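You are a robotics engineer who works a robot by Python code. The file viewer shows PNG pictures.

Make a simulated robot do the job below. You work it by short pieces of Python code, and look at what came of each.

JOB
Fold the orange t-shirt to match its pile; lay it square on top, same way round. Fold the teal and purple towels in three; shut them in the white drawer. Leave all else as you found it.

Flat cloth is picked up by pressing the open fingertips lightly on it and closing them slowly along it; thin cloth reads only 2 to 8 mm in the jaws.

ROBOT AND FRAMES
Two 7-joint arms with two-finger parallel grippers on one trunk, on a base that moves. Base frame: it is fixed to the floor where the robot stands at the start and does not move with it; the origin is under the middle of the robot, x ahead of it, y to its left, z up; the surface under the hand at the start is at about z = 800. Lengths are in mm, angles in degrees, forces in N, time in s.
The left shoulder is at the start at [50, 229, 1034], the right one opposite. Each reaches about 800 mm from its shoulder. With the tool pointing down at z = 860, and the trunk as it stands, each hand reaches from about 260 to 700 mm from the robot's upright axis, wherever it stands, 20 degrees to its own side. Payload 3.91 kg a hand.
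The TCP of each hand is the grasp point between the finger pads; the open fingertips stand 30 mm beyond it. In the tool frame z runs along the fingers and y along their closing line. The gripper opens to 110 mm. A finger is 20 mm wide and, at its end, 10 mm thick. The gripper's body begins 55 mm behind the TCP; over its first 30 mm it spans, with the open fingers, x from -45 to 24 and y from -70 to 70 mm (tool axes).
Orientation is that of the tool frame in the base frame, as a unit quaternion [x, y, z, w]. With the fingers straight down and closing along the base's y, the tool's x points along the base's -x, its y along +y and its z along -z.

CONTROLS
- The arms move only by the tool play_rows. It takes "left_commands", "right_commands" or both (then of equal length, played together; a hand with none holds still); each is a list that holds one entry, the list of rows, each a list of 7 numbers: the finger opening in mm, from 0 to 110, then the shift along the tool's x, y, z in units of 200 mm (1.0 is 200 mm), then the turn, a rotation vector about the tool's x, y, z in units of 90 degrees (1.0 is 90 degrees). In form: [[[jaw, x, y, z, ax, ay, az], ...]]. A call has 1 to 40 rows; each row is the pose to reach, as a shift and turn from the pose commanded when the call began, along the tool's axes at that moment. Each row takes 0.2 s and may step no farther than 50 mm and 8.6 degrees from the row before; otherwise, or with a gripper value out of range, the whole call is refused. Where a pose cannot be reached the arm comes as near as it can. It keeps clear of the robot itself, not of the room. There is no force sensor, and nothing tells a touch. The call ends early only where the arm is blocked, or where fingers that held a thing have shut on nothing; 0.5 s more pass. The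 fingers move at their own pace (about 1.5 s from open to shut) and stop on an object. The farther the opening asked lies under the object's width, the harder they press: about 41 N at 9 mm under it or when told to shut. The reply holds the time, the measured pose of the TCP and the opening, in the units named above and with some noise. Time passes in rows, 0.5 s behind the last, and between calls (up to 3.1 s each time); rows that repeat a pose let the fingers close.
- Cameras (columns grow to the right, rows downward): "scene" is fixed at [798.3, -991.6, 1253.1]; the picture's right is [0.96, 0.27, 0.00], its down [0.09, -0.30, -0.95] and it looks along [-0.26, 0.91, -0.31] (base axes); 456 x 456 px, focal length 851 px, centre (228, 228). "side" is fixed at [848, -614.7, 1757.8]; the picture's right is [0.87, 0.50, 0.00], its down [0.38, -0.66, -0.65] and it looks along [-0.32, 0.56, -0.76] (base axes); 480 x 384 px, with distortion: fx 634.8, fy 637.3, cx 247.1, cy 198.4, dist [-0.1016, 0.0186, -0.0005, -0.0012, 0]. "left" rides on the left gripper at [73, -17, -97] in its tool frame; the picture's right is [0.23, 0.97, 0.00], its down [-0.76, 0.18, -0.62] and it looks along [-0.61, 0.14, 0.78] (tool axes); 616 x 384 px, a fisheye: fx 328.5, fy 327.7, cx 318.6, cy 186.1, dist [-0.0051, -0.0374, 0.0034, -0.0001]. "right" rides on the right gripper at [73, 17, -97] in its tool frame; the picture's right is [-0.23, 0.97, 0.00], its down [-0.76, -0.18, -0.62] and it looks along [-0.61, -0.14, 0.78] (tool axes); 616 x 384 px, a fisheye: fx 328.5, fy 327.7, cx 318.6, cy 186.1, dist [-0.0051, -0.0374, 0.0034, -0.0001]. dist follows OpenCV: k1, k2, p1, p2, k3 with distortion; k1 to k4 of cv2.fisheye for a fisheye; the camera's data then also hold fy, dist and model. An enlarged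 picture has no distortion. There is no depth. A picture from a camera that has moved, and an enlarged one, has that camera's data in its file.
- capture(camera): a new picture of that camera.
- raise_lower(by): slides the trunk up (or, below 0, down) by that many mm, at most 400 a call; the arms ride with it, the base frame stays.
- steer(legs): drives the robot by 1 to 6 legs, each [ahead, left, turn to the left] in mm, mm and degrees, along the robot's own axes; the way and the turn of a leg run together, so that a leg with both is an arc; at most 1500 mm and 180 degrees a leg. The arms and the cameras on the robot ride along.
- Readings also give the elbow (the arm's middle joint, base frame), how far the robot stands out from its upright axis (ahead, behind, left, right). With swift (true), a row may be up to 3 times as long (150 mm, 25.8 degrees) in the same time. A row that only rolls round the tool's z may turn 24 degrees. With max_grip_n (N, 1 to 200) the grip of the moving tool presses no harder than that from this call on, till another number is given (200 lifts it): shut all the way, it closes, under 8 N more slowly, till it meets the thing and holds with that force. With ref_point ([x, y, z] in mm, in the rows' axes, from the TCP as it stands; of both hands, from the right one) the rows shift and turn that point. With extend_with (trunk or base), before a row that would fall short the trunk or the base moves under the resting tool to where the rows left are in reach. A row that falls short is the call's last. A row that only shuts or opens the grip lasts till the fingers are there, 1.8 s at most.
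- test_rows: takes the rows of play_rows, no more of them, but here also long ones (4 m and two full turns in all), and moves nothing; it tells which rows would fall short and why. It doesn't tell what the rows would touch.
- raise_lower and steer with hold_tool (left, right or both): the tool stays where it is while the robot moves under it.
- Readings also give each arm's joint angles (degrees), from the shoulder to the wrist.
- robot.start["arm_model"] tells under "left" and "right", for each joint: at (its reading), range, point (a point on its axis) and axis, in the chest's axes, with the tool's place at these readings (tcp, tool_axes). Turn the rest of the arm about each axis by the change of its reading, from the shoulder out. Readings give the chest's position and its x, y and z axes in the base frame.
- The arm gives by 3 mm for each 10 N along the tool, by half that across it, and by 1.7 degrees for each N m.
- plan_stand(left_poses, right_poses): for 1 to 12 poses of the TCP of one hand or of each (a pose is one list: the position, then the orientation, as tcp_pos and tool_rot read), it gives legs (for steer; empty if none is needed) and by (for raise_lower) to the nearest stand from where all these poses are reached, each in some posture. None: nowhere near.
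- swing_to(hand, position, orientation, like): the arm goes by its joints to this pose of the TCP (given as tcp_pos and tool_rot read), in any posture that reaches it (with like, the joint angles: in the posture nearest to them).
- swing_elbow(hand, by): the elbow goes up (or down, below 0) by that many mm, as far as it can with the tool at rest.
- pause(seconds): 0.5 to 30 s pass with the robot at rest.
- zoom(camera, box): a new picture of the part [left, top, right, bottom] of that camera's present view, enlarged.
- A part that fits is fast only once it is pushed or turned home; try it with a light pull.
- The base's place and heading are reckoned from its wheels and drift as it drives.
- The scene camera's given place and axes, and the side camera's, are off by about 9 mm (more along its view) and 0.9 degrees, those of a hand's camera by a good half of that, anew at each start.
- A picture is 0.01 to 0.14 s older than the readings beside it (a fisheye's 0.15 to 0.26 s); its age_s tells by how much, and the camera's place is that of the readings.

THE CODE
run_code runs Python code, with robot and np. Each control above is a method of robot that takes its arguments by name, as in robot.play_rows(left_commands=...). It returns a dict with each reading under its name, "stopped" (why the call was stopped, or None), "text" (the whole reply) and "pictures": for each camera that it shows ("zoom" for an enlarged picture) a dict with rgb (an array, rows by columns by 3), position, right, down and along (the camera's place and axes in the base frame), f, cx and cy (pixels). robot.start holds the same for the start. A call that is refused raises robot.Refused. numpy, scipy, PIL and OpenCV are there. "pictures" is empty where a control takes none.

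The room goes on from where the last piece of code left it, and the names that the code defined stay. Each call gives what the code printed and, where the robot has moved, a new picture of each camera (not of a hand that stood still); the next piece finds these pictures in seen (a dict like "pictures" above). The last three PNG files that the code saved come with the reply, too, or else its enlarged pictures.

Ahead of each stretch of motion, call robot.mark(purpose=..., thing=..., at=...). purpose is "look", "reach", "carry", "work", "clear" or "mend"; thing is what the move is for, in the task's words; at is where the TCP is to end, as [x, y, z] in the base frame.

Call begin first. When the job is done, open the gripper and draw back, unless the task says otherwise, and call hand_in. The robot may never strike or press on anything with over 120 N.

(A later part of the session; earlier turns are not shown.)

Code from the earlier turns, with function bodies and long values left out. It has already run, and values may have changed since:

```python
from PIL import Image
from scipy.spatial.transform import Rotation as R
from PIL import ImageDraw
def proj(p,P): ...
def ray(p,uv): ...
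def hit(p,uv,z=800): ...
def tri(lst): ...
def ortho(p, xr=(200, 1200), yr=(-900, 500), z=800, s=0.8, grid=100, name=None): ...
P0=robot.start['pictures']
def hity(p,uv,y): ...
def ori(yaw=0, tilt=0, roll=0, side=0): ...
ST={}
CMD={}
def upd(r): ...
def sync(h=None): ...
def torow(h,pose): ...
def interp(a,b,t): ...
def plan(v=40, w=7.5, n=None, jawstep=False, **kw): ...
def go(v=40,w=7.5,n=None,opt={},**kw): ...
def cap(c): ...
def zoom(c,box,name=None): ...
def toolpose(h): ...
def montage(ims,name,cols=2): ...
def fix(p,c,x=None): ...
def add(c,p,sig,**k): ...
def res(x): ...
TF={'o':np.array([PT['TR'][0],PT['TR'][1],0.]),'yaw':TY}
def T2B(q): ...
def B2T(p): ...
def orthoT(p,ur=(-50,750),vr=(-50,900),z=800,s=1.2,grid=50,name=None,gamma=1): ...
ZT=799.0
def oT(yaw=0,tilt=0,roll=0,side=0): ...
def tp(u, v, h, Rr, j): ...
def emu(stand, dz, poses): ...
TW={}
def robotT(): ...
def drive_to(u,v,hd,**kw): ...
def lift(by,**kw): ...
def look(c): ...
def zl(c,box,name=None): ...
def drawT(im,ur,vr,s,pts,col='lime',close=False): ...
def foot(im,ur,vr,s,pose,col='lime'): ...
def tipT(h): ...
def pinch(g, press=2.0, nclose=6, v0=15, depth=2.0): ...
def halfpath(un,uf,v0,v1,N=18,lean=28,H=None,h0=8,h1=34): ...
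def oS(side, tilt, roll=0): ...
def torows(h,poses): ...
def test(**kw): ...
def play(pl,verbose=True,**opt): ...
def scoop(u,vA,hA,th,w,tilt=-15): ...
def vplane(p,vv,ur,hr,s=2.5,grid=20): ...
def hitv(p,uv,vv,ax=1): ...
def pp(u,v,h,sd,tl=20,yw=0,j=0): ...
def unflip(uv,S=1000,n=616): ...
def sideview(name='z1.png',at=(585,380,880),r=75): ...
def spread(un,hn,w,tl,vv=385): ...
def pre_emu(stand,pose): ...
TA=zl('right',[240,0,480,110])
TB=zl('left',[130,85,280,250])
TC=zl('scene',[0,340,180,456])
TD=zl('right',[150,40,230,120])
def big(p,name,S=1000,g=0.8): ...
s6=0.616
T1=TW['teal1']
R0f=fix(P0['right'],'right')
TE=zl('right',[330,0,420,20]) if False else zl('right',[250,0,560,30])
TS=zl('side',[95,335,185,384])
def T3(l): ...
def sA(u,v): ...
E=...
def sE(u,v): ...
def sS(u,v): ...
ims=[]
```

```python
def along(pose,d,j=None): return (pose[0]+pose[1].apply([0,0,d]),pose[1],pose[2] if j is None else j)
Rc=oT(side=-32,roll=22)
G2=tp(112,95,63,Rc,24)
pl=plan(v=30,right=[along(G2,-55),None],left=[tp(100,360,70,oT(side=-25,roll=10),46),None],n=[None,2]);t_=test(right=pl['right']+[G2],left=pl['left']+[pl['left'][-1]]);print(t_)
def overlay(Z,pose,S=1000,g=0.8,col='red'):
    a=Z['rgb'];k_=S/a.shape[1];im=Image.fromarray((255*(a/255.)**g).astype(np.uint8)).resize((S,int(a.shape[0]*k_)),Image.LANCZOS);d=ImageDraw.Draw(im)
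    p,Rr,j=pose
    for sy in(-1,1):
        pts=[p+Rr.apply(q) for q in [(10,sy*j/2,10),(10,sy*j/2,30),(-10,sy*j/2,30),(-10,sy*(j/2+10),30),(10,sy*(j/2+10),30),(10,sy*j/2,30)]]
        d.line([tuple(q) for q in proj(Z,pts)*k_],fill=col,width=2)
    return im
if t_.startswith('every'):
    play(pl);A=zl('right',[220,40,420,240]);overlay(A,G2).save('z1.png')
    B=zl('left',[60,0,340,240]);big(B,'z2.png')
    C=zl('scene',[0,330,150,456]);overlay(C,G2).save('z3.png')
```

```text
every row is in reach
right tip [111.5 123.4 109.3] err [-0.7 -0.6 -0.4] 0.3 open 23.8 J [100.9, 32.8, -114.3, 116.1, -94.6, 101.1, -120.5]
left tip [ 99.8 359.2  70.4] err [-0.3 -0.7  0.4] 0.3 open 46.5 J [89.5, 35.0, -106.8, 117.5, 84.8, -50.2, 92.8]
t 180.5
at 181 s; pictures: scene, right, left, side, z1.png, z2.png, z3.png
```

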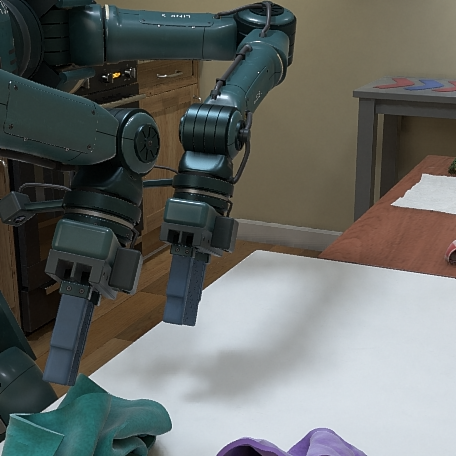

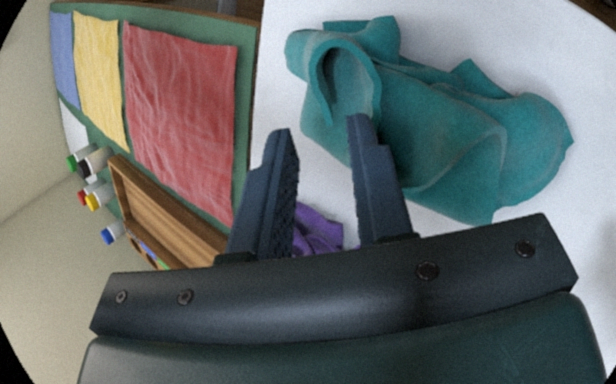

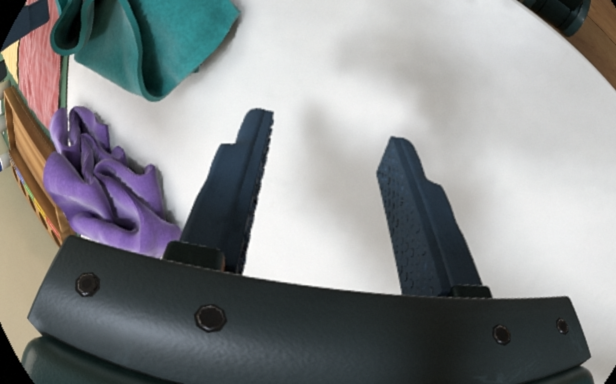

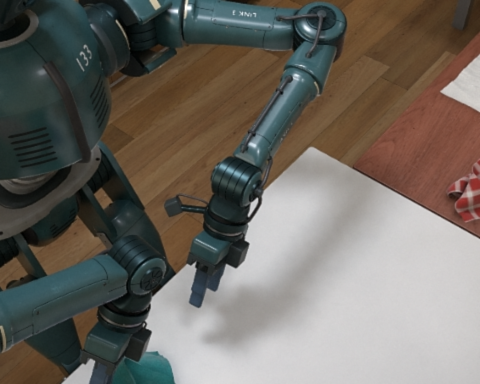

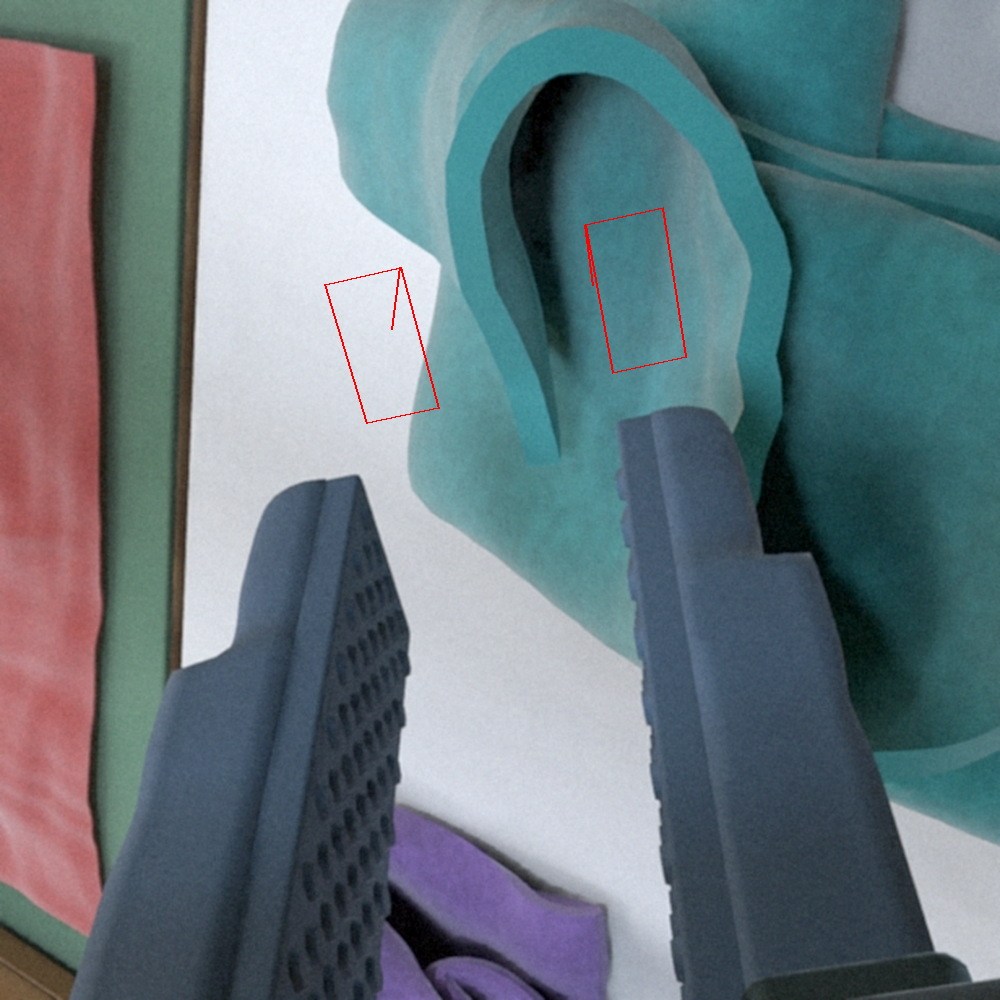

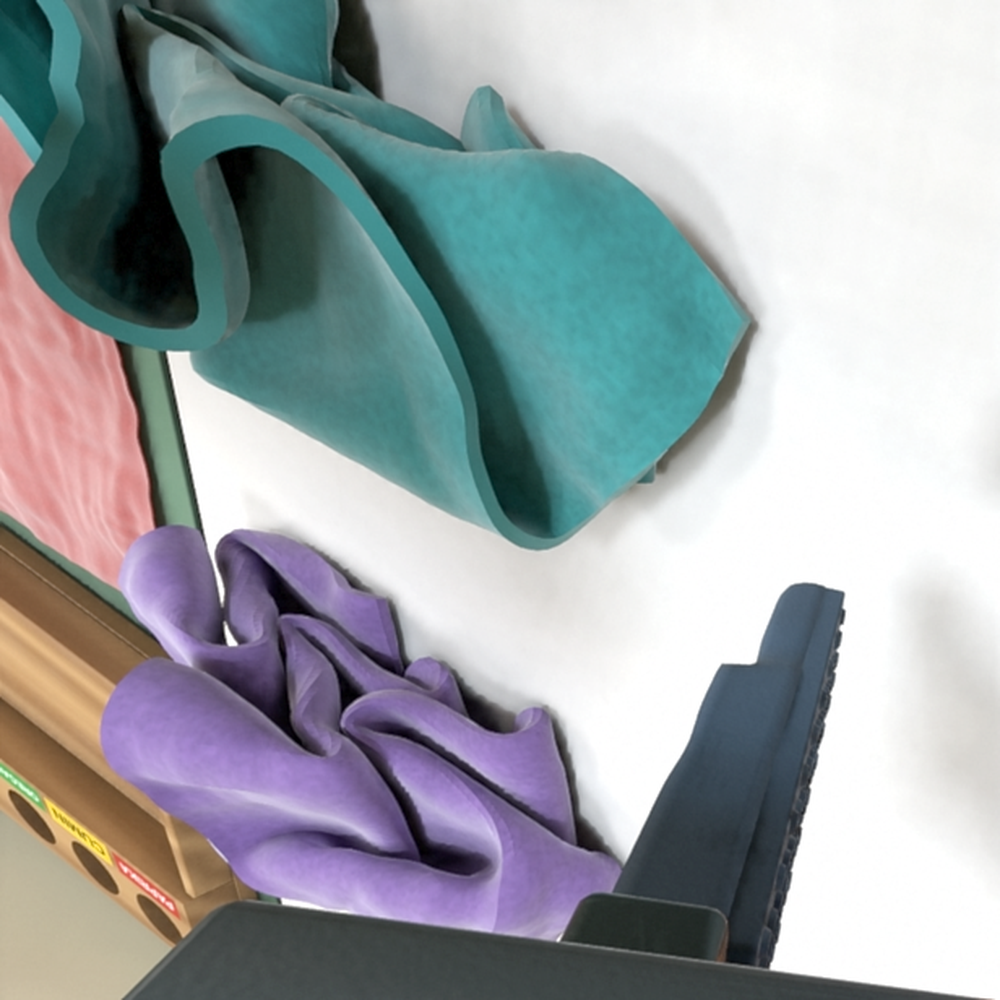

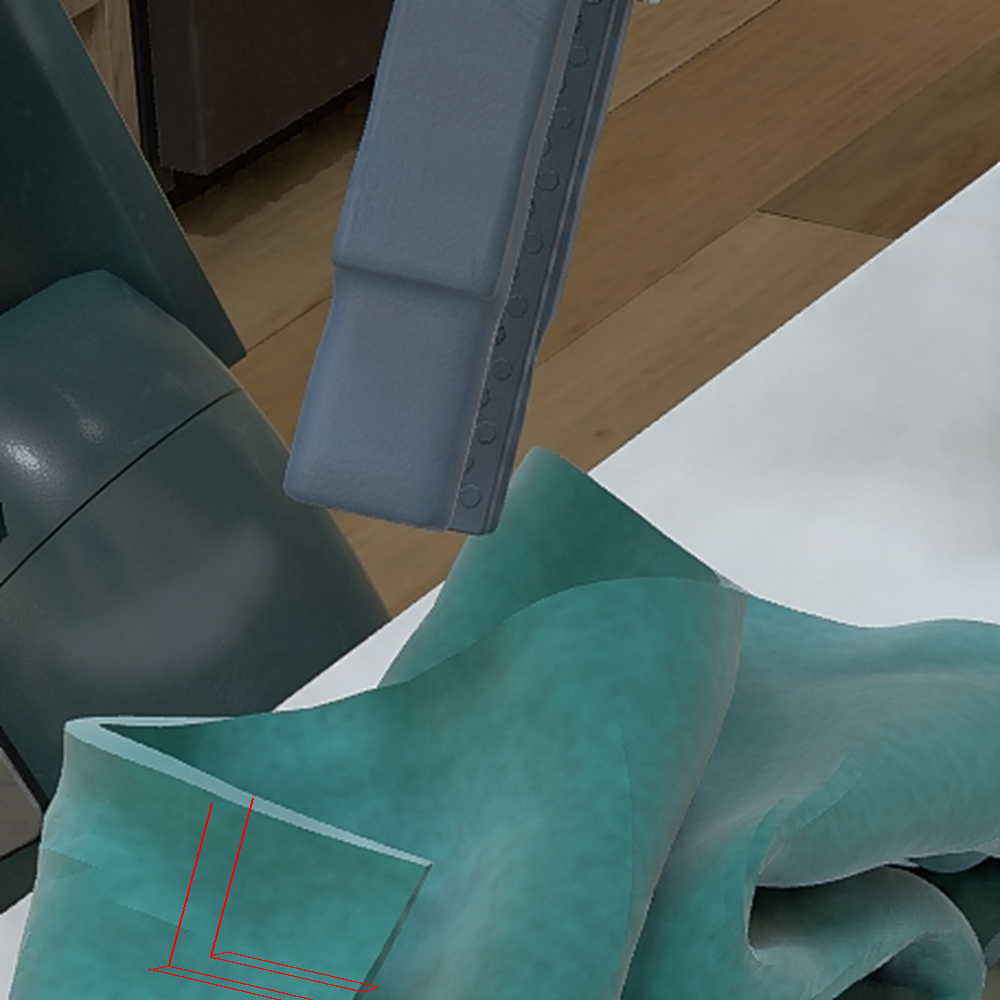

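```python
G2=tp(112,94,62,Rc,24)
go(v=[18,18],right=[G2,(None,None,0)],n=[None,1])
Rl=oT(side=-28,roll=15)
def scoopL(u,vA,hA,th,w,roll=15,yaw=0):
    Rr=oT(yaw=yaw,side=-th,roll=0);y=R.from_euler('z',-TF['yaw'],degrees=True).apply(Rr.apply([0,1,0]))
    return tp(u-y[0]*w/2,vA-y[1]*w/2,hA-y[2]*w/2,Rr,w)
if ST['right_opening']>1.5:
    go(v=[15,15],right=[tp(112,88,72,oT(side=0,roll=-5),0),None],left=[scoopL(86,275,42,28,46,yaw=15),None],n=[None,2])
    B=zl('left',[150,0,450,240]);overlay(B,scoopL(88,267,3,28,46,yaw=15)).save('z1.png')
    A=zl('right',[200,0,616,240]);big(A,'z2.png')
    orthoT(B,(40,200),(180,310),z=ZT+10,s=5,grid=10,gamma=0.7,name='o.png')
```

```text
right tip [110.7  93.2  61.5] err [-1.3 -0.6 -0.5] 0.3 open 2.8 J [96.4, 36.5, -119.0, 115.6, -102.5, 96.5, -122.0]
t 182.4
right tip [111.5  86.7  71.7] err [-0.7 -1.2 -0.3] 0.3 open 2.4 J [95.3, 62.5, -109.4, 120.1, -95.3, 76.2, -117.3]
left tip [ 91.  254.4  53.4] err [-0.4 -1.   0.6] 0.2 open 46.5 J [84.6, 16.3, -105.7, 111.7, 65.0, -51.0, 119.2]
t 184.7
at 185 s; pictures: scene, right, left, side, z1.png, z2.png, o.png
```

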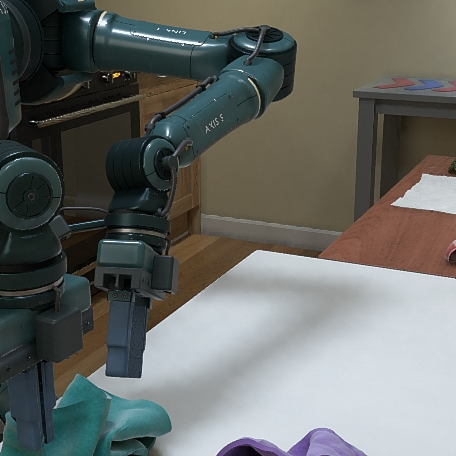

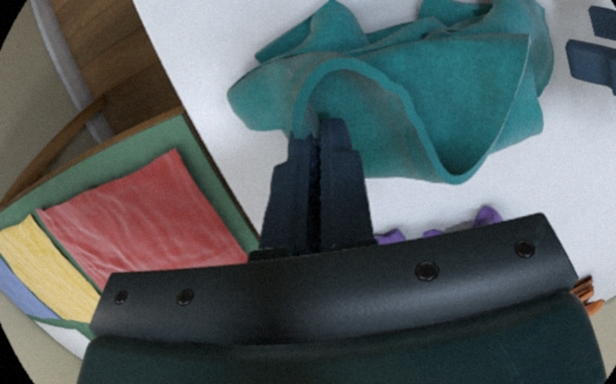

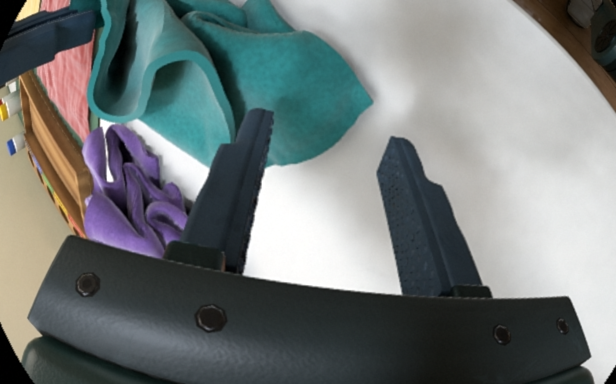

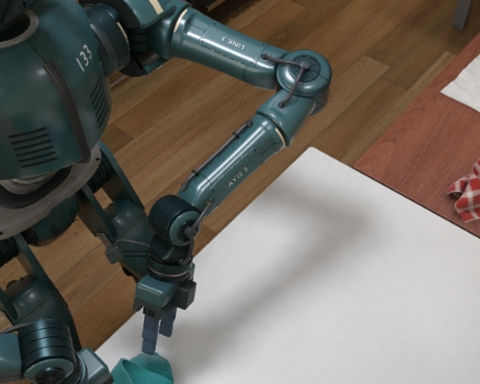

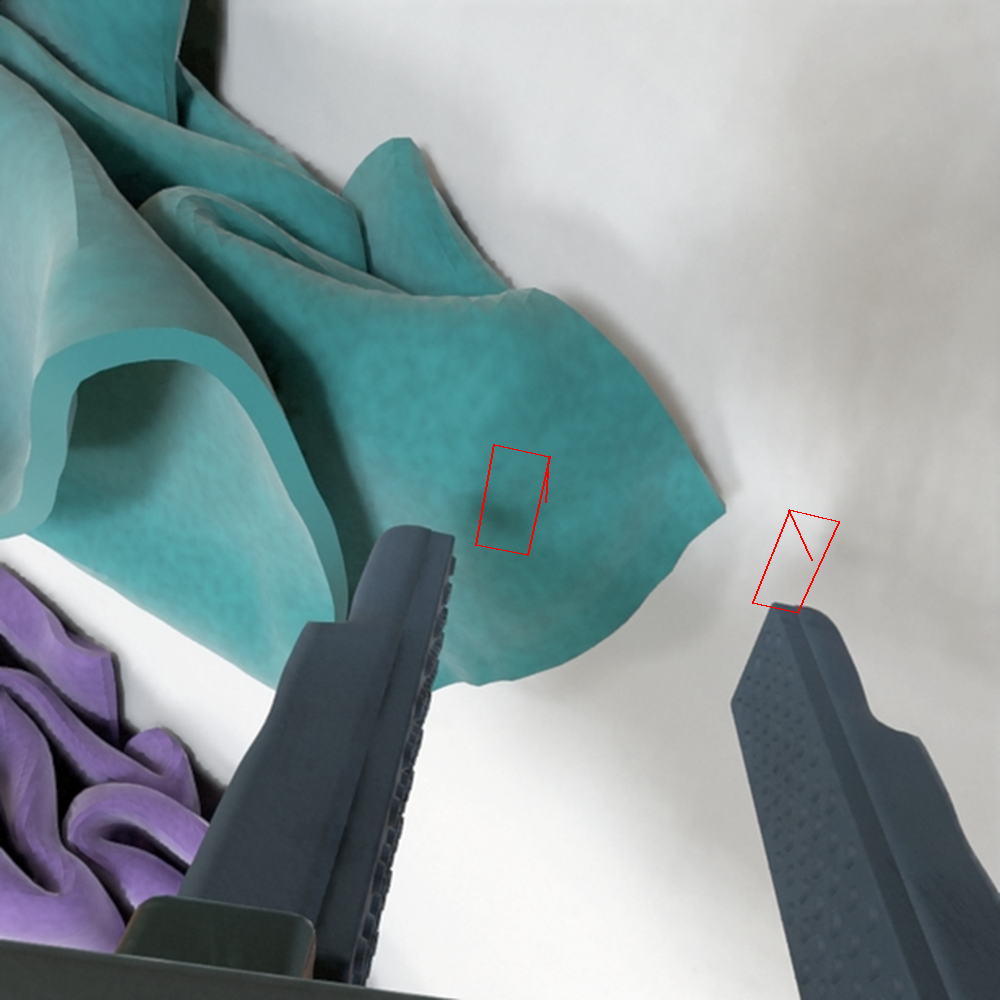

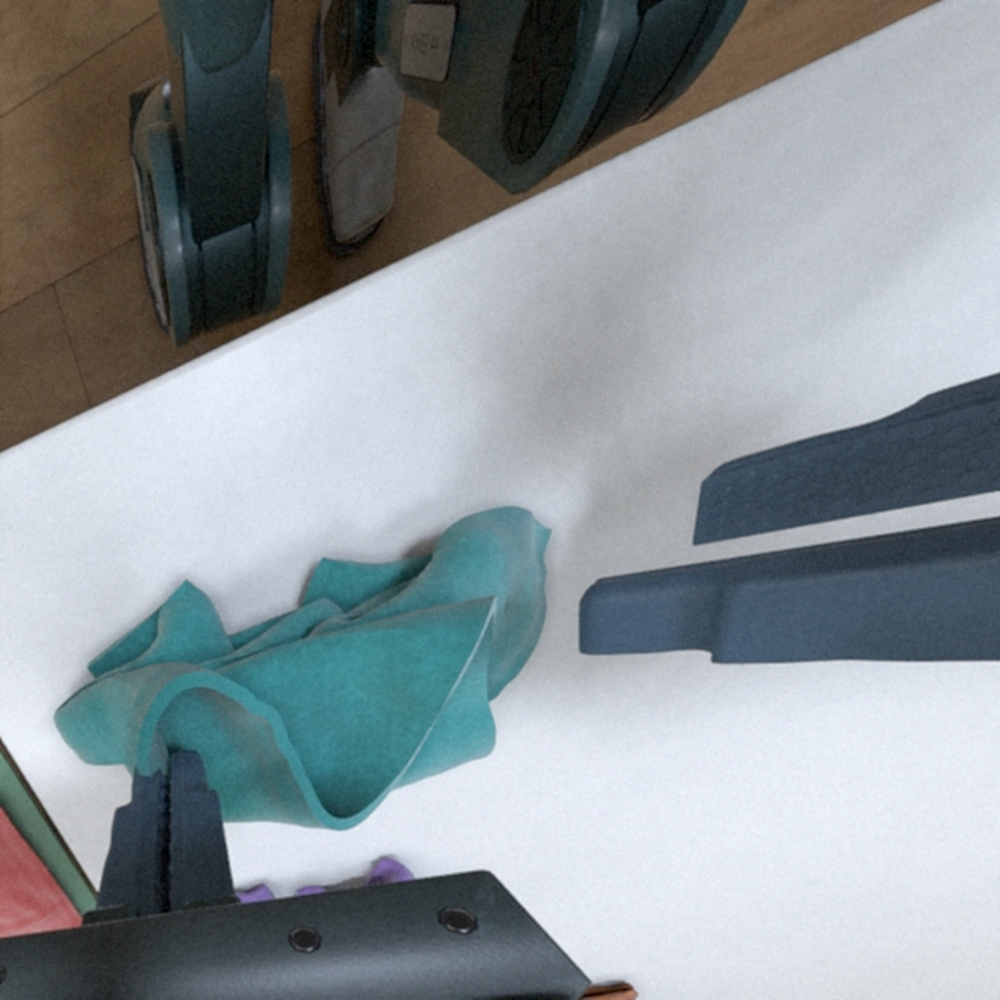

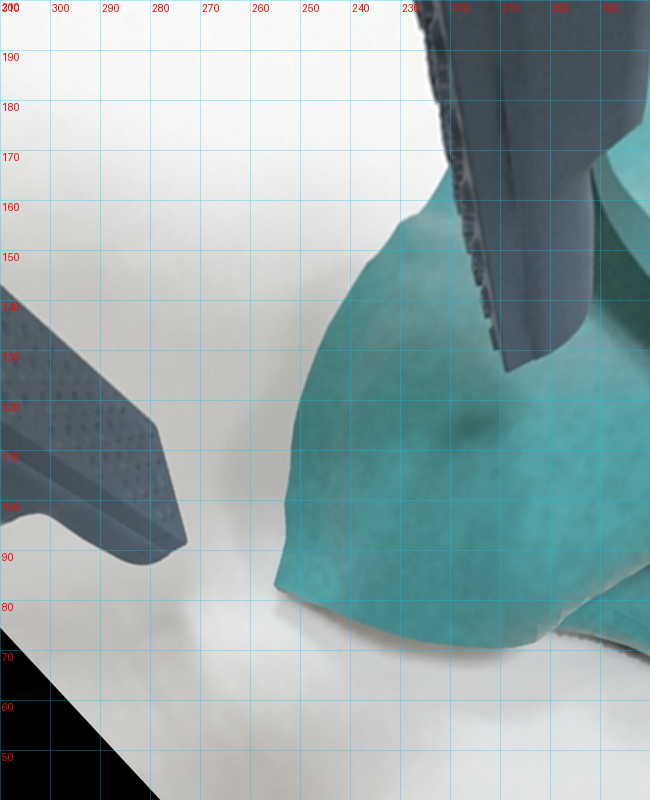

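```python
W=[scoopL(86,265,14,28,46,yaw=15),scoopL(86,264,5,28,46,yaw=15)]+[scoopL(86+7*k/8,264-26*k/8,5+3*(k/8)**2,28+10*k/8,46-38*k/8,yaw=15) for k in range(1,9)]
q=scoopL(93,237,12,38,3,yaw=15);W+=[(q[0],q[1],0),None]
pl=plan(v=[15,5]+[20]*10,left=W,n=[None]*2+[1]*9+[2]);t_=test(**pl);print(t_)
if t_.startswith('every'):
    play(pl);B=zl('left',[200,20,420,240]);A=zl('right',[440,0,616,150]);montage([Image.fromarray(q['rgb']) for q in(B,A)],'z1.png')
```

```text
every row is in reach
left tip [ 93.4 234.8  13.4] err [-0.1 -1.   0.4] 0.4 open 0.0 J [74.4, 18.2, -106.9, 109.2, 47.7, -40.8, 122.7]
t 187.8
at 188 s; pictures: scene, left, side, z1.png
```

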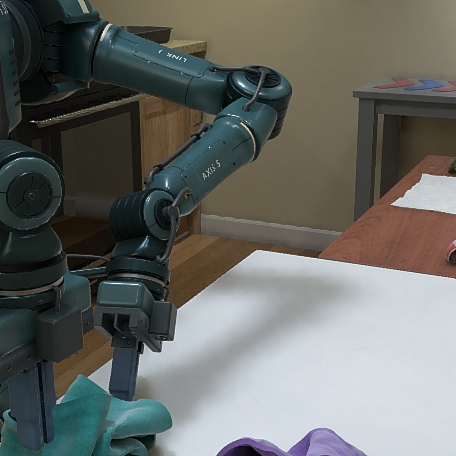

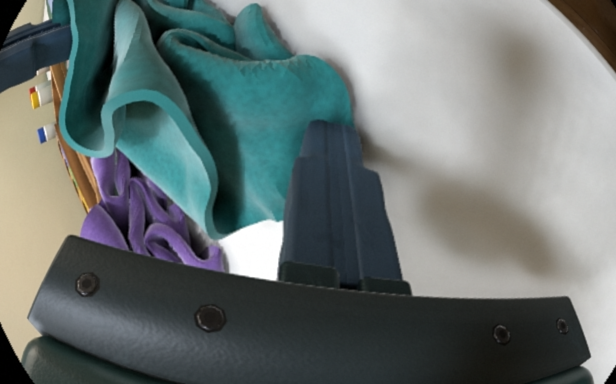

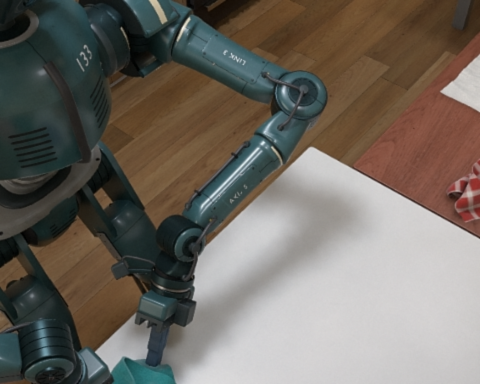

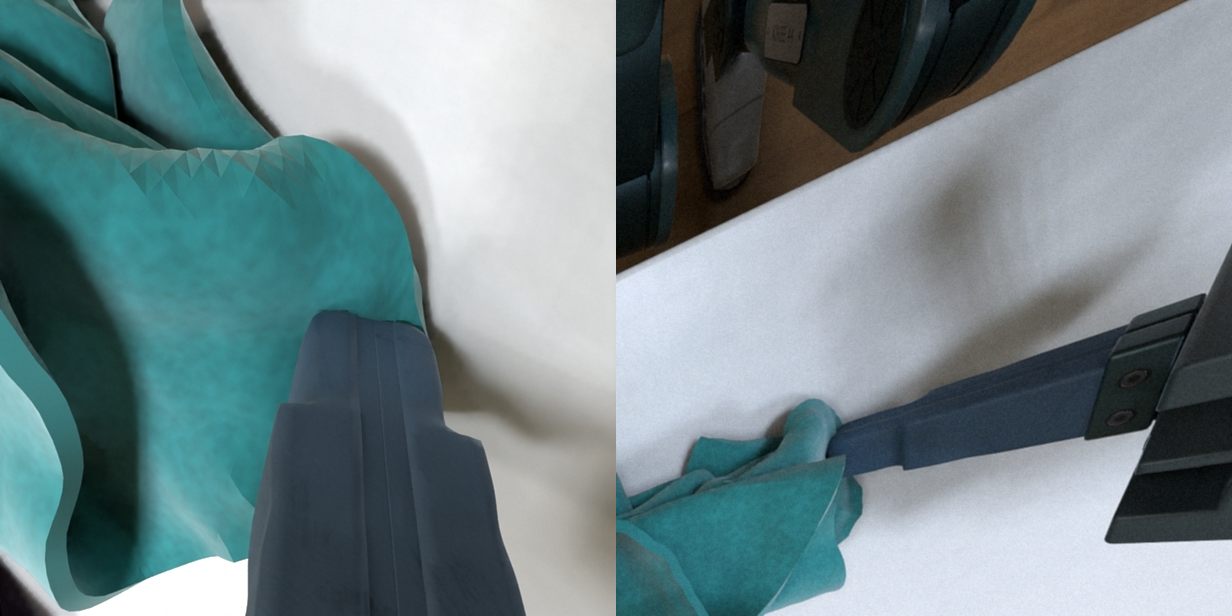

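```python
robot.mark(purpose='mend',thing='teal towel, low corner',at=list(scoopL(86,270,40,20,50,yaw=15)[0]))
go(v=[10,15,15],left=[scoopL(90,252,18,34,20,yaw=15),scoopL(84,275,42,22,50,yaw=15),None],n=[None,None,2])
B=zl('left',[200,0,420,220]);big(B,'z1.png');A=zl('right',[470,0,600,130]);big(A,'z2.png');C=zl('side',[110,330,190,384]);big(C,'z3.png',S=960)
```

```text
left tip [ 89.7 251.9  51.6] err [-0.5 -0.7  0.2] 0.3 open 50.0 J [87.3, 11.6, -106.5, 108.3, 71.2, -55.1, 118.4]
t 189.3
at 189 s; pictures: scene, left, side, z1.png, z2.png, z3.png
```

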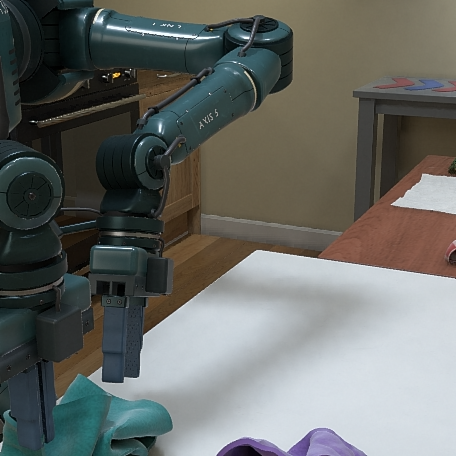

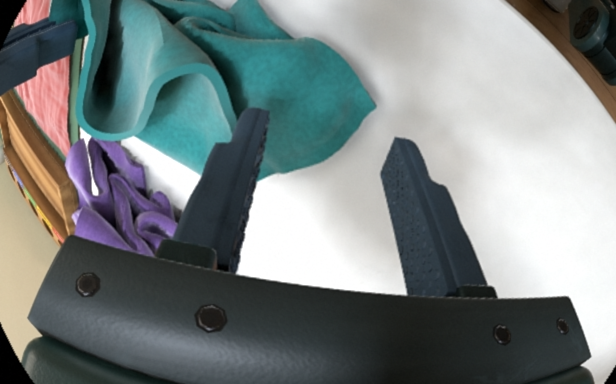

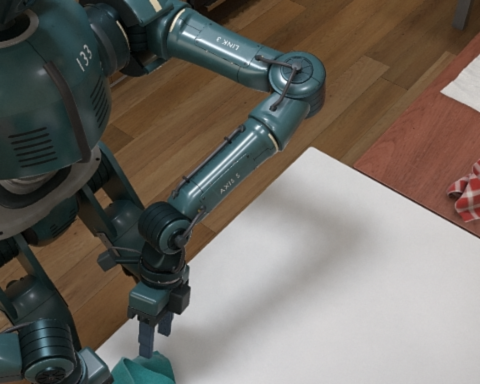

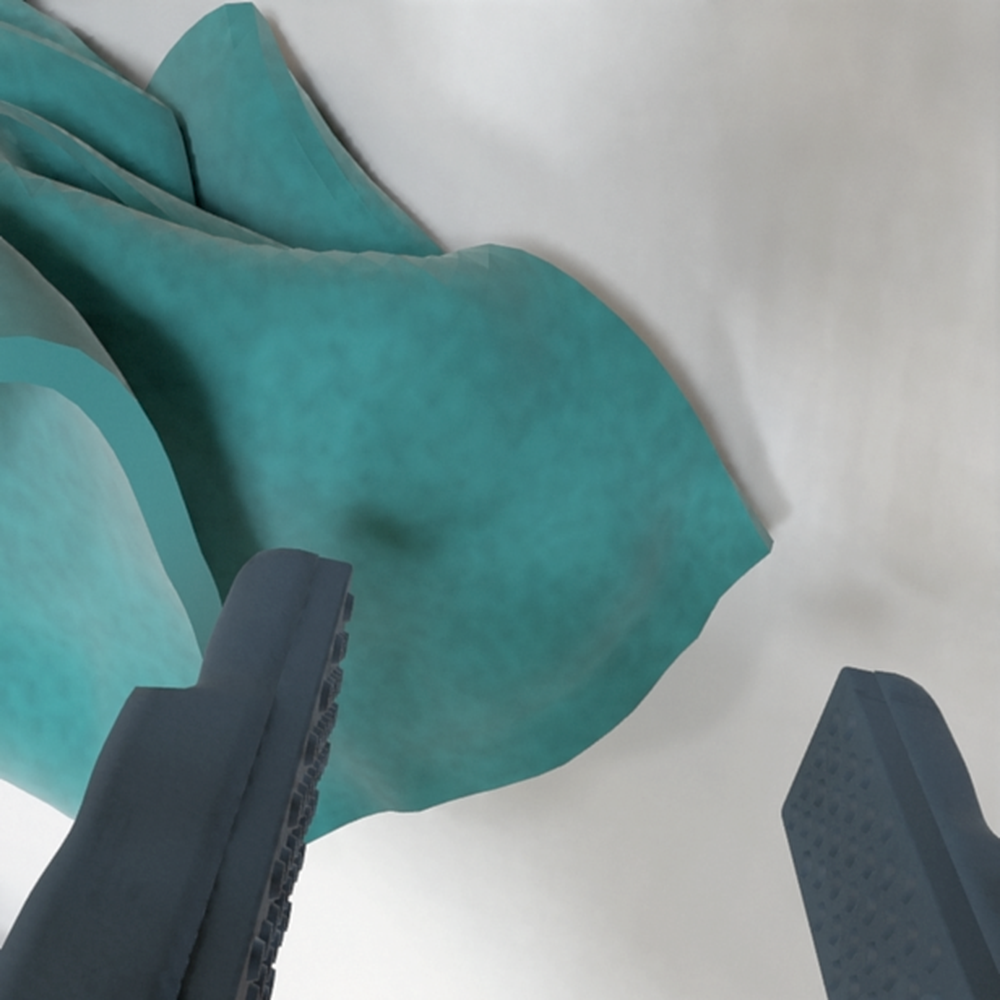

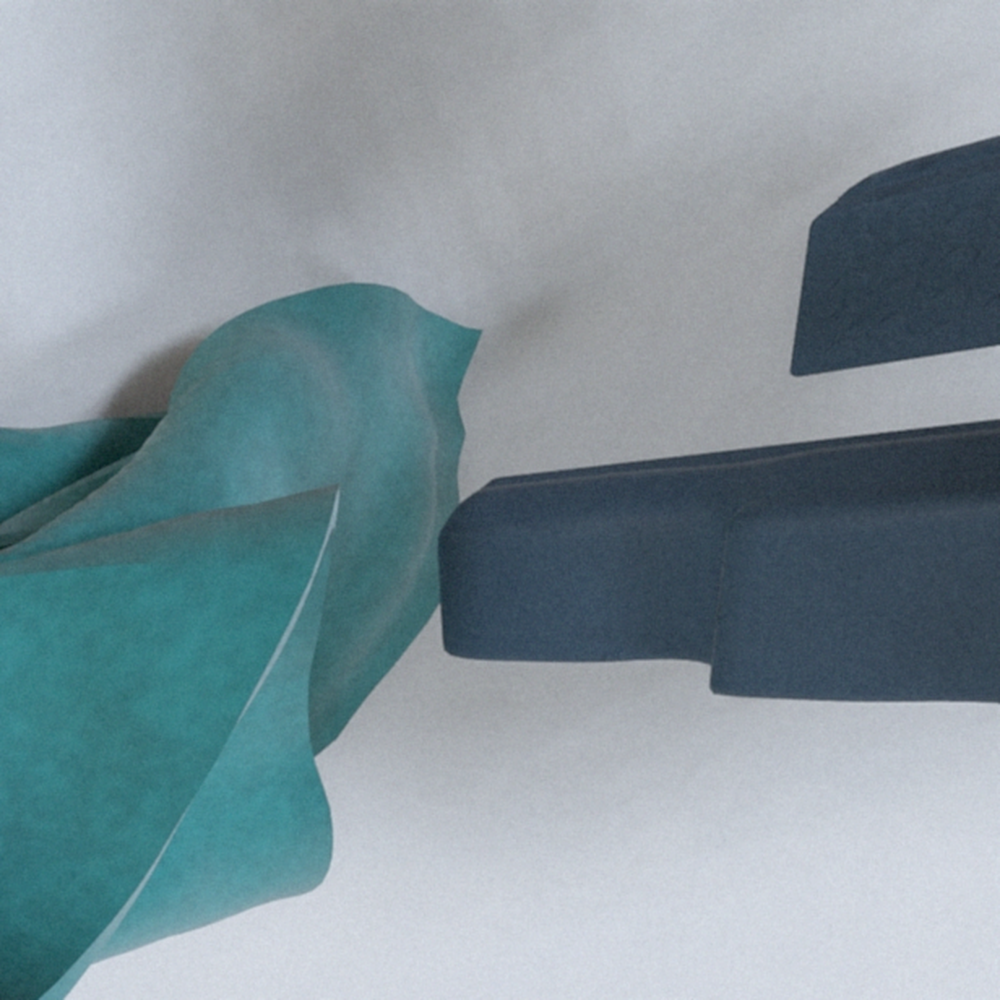

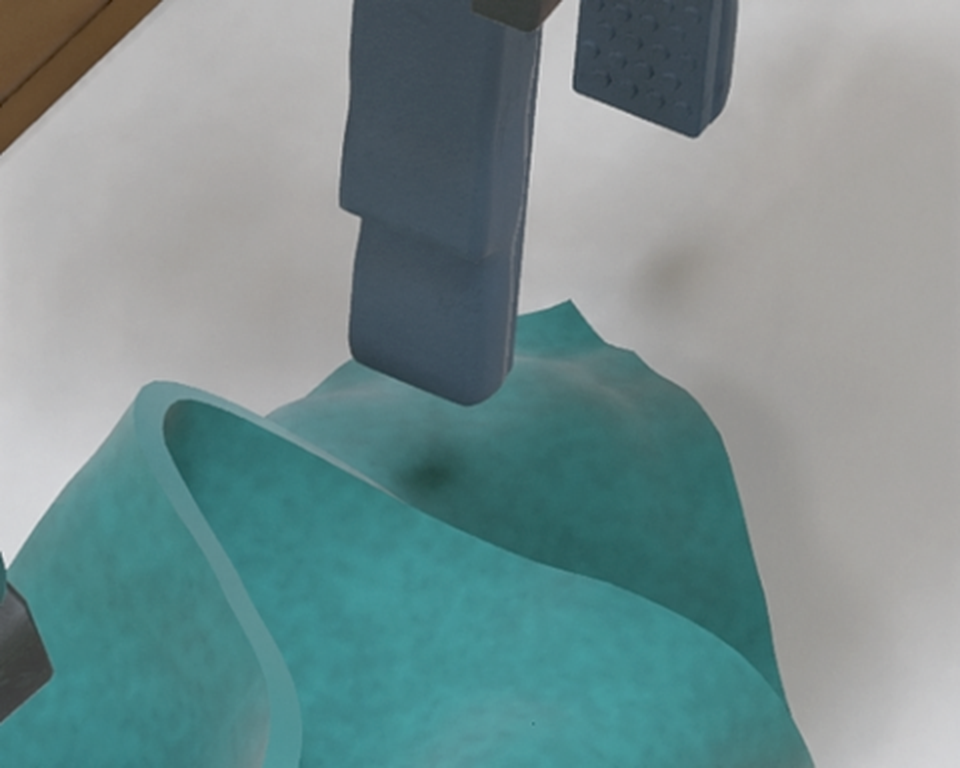

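```python
f=lambda p,u,v,S=1000:(p,(u*p['rgb'].shape[1]/S,v*p['rgb'].shape[1]/S))
print(T3([f(B,772,545),f(A,483,329),f(C,570,299,960)]))
print(T3([f(B,720,598),f(A,458,400),f(C,606,345,960)]))
print(T3([f(B,697,638),f(A,466,432),f(C,636,352,960)]))
print(T3([f(B,620,722),f(C,700,400,960)]),T3([f(B,565,762),f(C,722,440,960)]))
print('left tip in side cam',T3([f(B,845,668),f(C,578,92,960)]), (B2T(toolpose('left')[0]+toolpose('left')[1].apply([10,25,30]))-[0,0,ZT]).round())
```

```text
(array([ 84., 260.,   6.]), [1.7, 2.6, 2.6])
(array([ 93., 258.,   7.]), [1.2, 2.5, 2.5])
(array([ 98., 259.,  10.]), [1.0, 2.4, 2.7])
(array([111., 258.,  17.]), [1.7, 1.7]) (array([119., 255.,  21.]), [1.4, 1.4])
left tip in side cam (array([ 76., 275.,  39.]), [1.5, 1.5]) [ 74. 272.  42.]
at 189 s; pictures: none, as the robot has not moved
```

```python
robot.mark(purpose='reach',thing='teal towel, low corner',at=list(scoopL(102,238,20,45,4)[0]))
W=[scoopL(118,280,14,45,36),scoopL(121,270,8.5,45,36),scoopL(121,245,9.5,45,36),scoopL(116,240,19,45,36),scoopL(103,238,22,45,34)]
pl=plan(v=[15,8,8,7,7],left=W);t_=test(**pl);print(t_)
if t_.startswith('every'):
    play(pl);B=zl('left',[200,20,420,240]);A=zl('right',[470,0,600,130]);montage([Image.fromarray(q['rgb']) for q in(B,A)],'z1.png')
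```

```text
every row is in reach
left tip [103.3 225.4  34.2] err [ 0.3 -0.6  0.2] 0.1 open 34.3 J [77.7, 19.9, -107.6, 102.9, 76.3, -27.0, 85.8]
t 192.7
at 193 s; pictures: scene, left, side, z1.png
```

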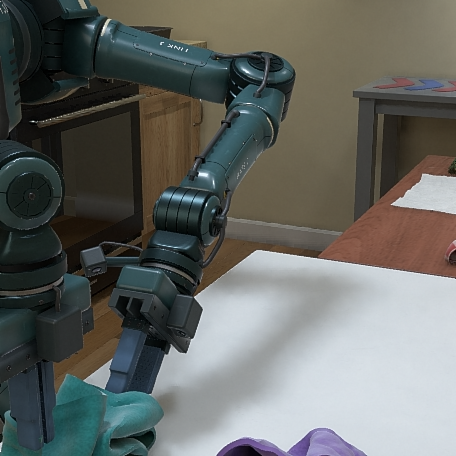

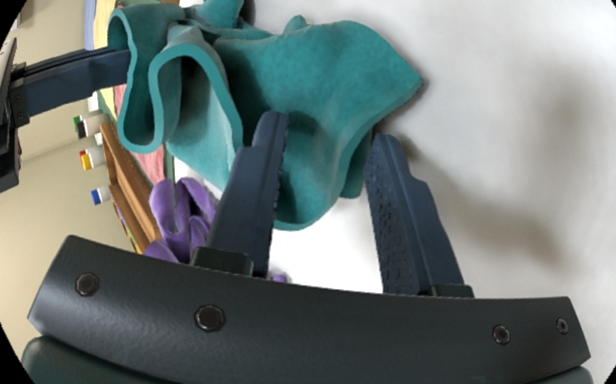

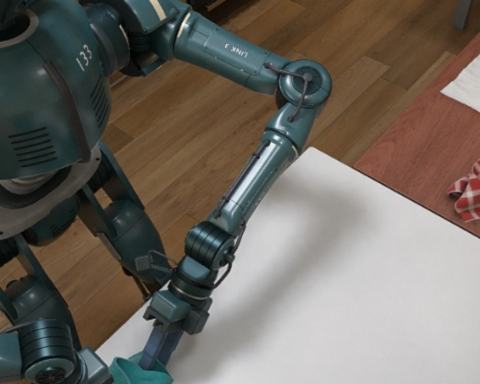

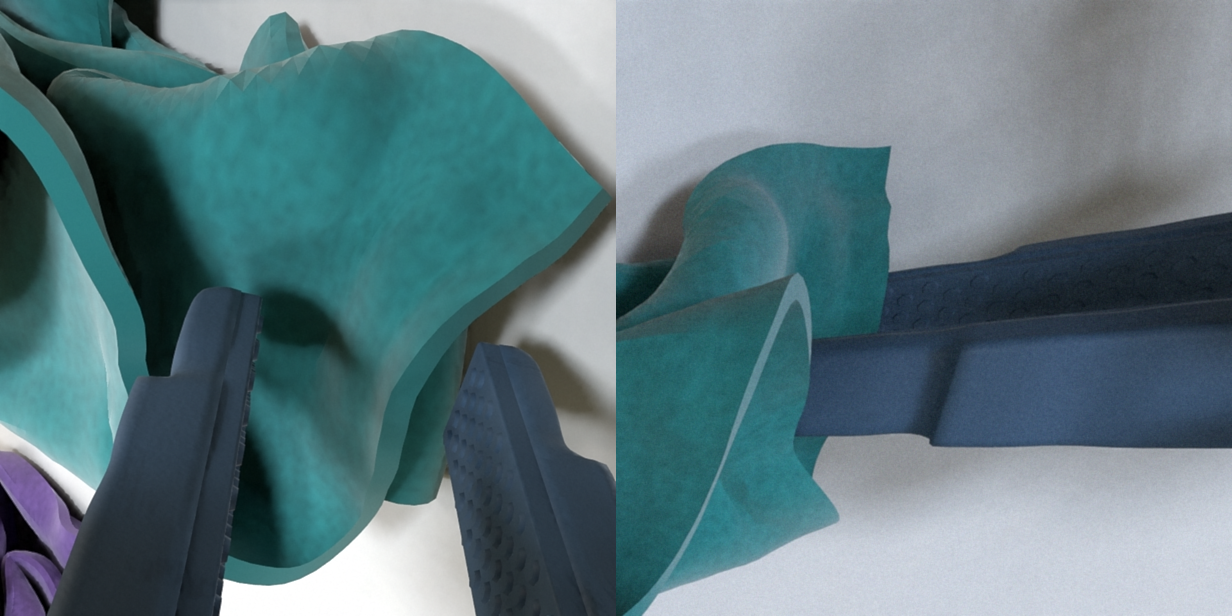

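```python
def inTool(h,l):
    X,e=tri(l);p,Rr=toolpose(h);return Rr.inv().apply(X-p).round(),(B2T(X)-[0,0,ZT]).round(),e
print('corner',inTool('left',[(B,(600,187)),(A,(275,147))]))
def epi(p1,uv1,p2,poly):
    # best match of a point of picture 1 on a polyline of picture 2
    best=None;poly=np.array(poly,float)
    for a_,b_ in zip(poly[:-1],poly[1:]):
        for t in np.linspace(0,1,30):
            q=a_*(1-t)+b_*t;X,e=tri([(p1,uv1),(p2,q)]);d_=np.linalg.norm(np.cross(X-p1['position'],ray(p1,uv1)))
            if best is None or d_<best[0]:best=(d_,q)
    return [(p1,uv1),(p2,best[1])]
polyB=[(600,187),(545,245),(480,290),(430,330),(392,375),(378,420),(368,490),(330,545),(280,570)]
for uv in[(273,205),(274,250),(268,290),(264,330)]:print(uv,inTool('left',epi(A,uv,B,polyB)))
```

```text
corner (array([35., 27., 31.]), array([ 68., 244.,  14.]), [1.7, 1.7])
(273, 205) (array([23., 18., 28.]), array([ 80., 240.,  23.]), [0.1, 0.1])
(274, 250) (array([15., 10., 24.]), array([ 88., 236.,  31.]), [0.0, 0.0])
(268, 290) (array([ 7.,  6., 23.]), array([ 96., 234.,  35.]), [0.0, 0.0])
(264, 330) (array([-1.,  4., 22.]), array([105., 234.,  37.]), [0.0, 0.0])
at 193 s; pictures: none, as the robot has not moved
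```

```python
def rel(h,d,j=None,rot=(0,0,0)):
    p,Rr,j0=CMD[h];return (p+Rr.apply(d),Rr*R.from_rotvec(rot,degrees=True),j0 if j is None else j)
W=[rel('left',(10,-1,4),42),rel('left',(12,-1,11),40),rel('left',(12,3,12),20),rel('left',(12,4,12),0),None]
go(v=6,left=W,n=[2,2,2,2,2])
B=zl('left',[200,20,420,240]);A=zl('right',[470,0,600,130]);montage([Image.fromarray(q['rgb']) for q in(B,A)],'z1.png')
```

```text
left tip [ 91.4 219.8  23.3] err [ 0.3 -0.6  0.6] 0.1 open 3.8 J [76.2, 18.9, -108.4, 103.5, 70.6, -26.5, 90.6]
t 195.7
at 196 s; pictures: scene, left, side, z1.png
```

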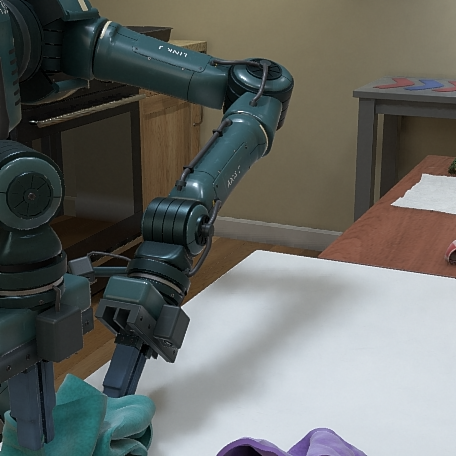

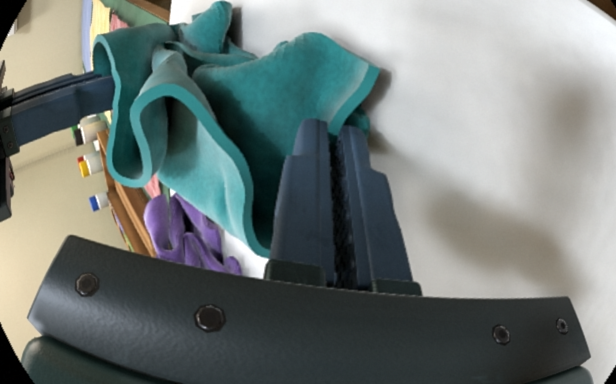

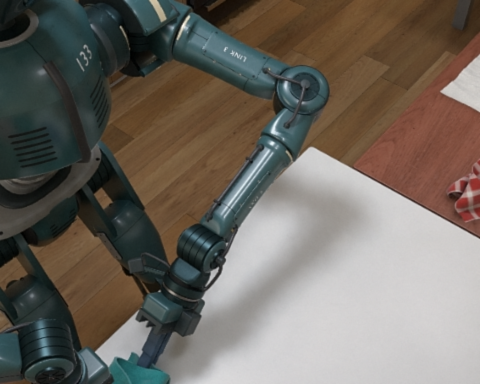

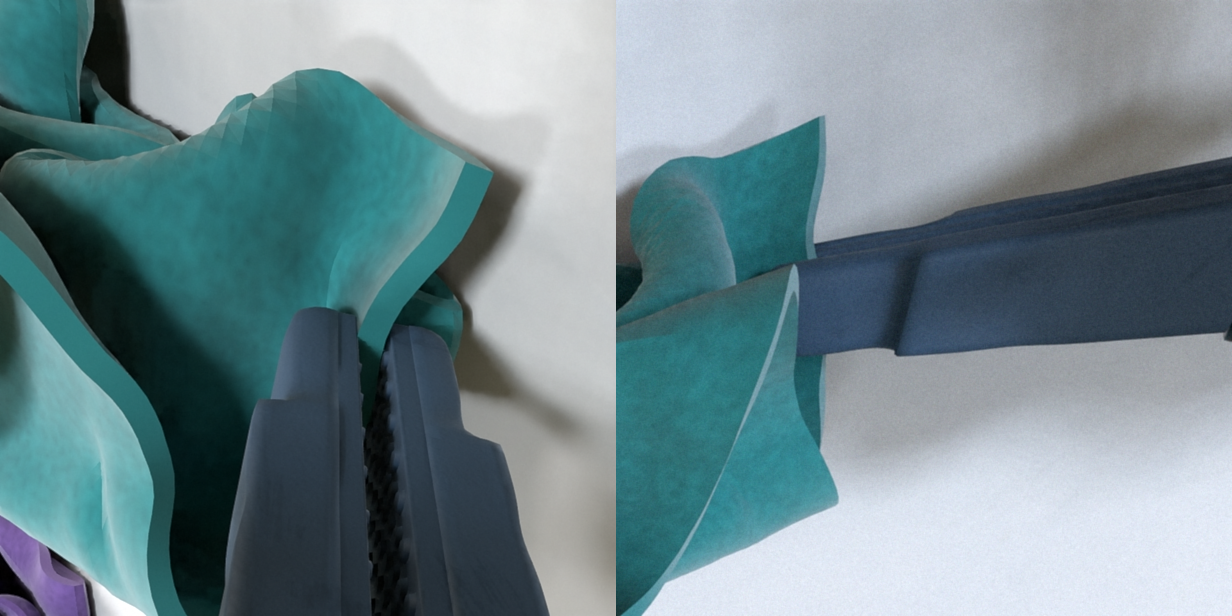

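```python
Rw=[tp(112,100,130,oT(roll=-35,tilt=5),0),tp(125,140,240,oT(roll=-70,tilt=18),0),tp(150,185,360,oT(roll=-90,tilt=35),0),None]
Lw=[tp(100,290,100,oT(roll=-30,side=-25),0),tp(120,410,230,oT(roll=-70,tilt=18,side=-8),0),tp(150,515,360,oT(roll=-90,tilt=35),0),None]
robot.mark(purpose='work',thing='teal towel: shake it out and lay it flat',at=list(Rw[2][0]))
pl=plan(v=28,w=7.5,right=Rw,left=Lw,n=[None]*3+[2]);t_=test(**pl);print(len(pl['left']),t_)
if t_.startswith('every'):
    play(pl)
```

```text
20 every row is in reach
right tip [149.5 184.6 359.9] err [-0.5 -0.3 -0.1] 0.2 open 2.4 J [125.1, 49.1, -87.8, 126.4, -88.5, 91.7, -13.2]
left tip [149.8 514.8 360.6] err [-0.2 -0.2  0.6] 0.3 open 2.4 J [138.0, 49.7, -101.7, 126.9, 95.6, -83.7, -13.3]
t 200.0
at 200 s; pictures: scene, right, left, side
```

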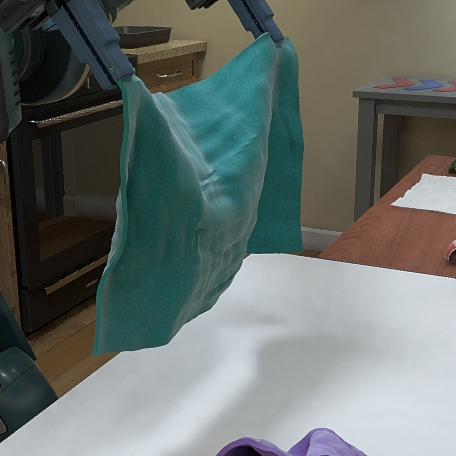

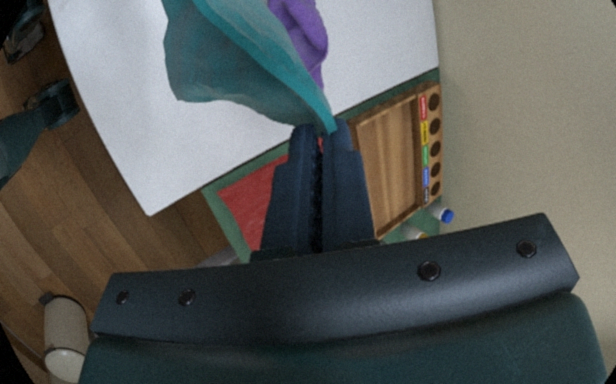

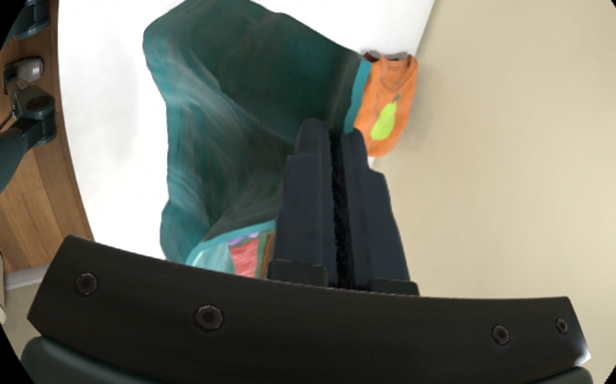

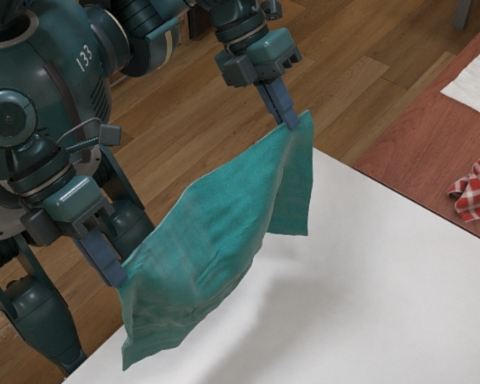

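```python
C=zl('scene',[50,10,350,370]);D=zl('side',[90,90,340,384]);big(C,'z1.png',S=912);big(D,'z2.png',S=960)
a=zl('right',[270,80,370,180]);b=zl('left',[290,40,410,160]);montage([Image.fromarray(q['rgb']) for q in(a,b)],'z3.png')
```

```text
at 203 s; pictures: z1.png, z2.png, z3.png
```

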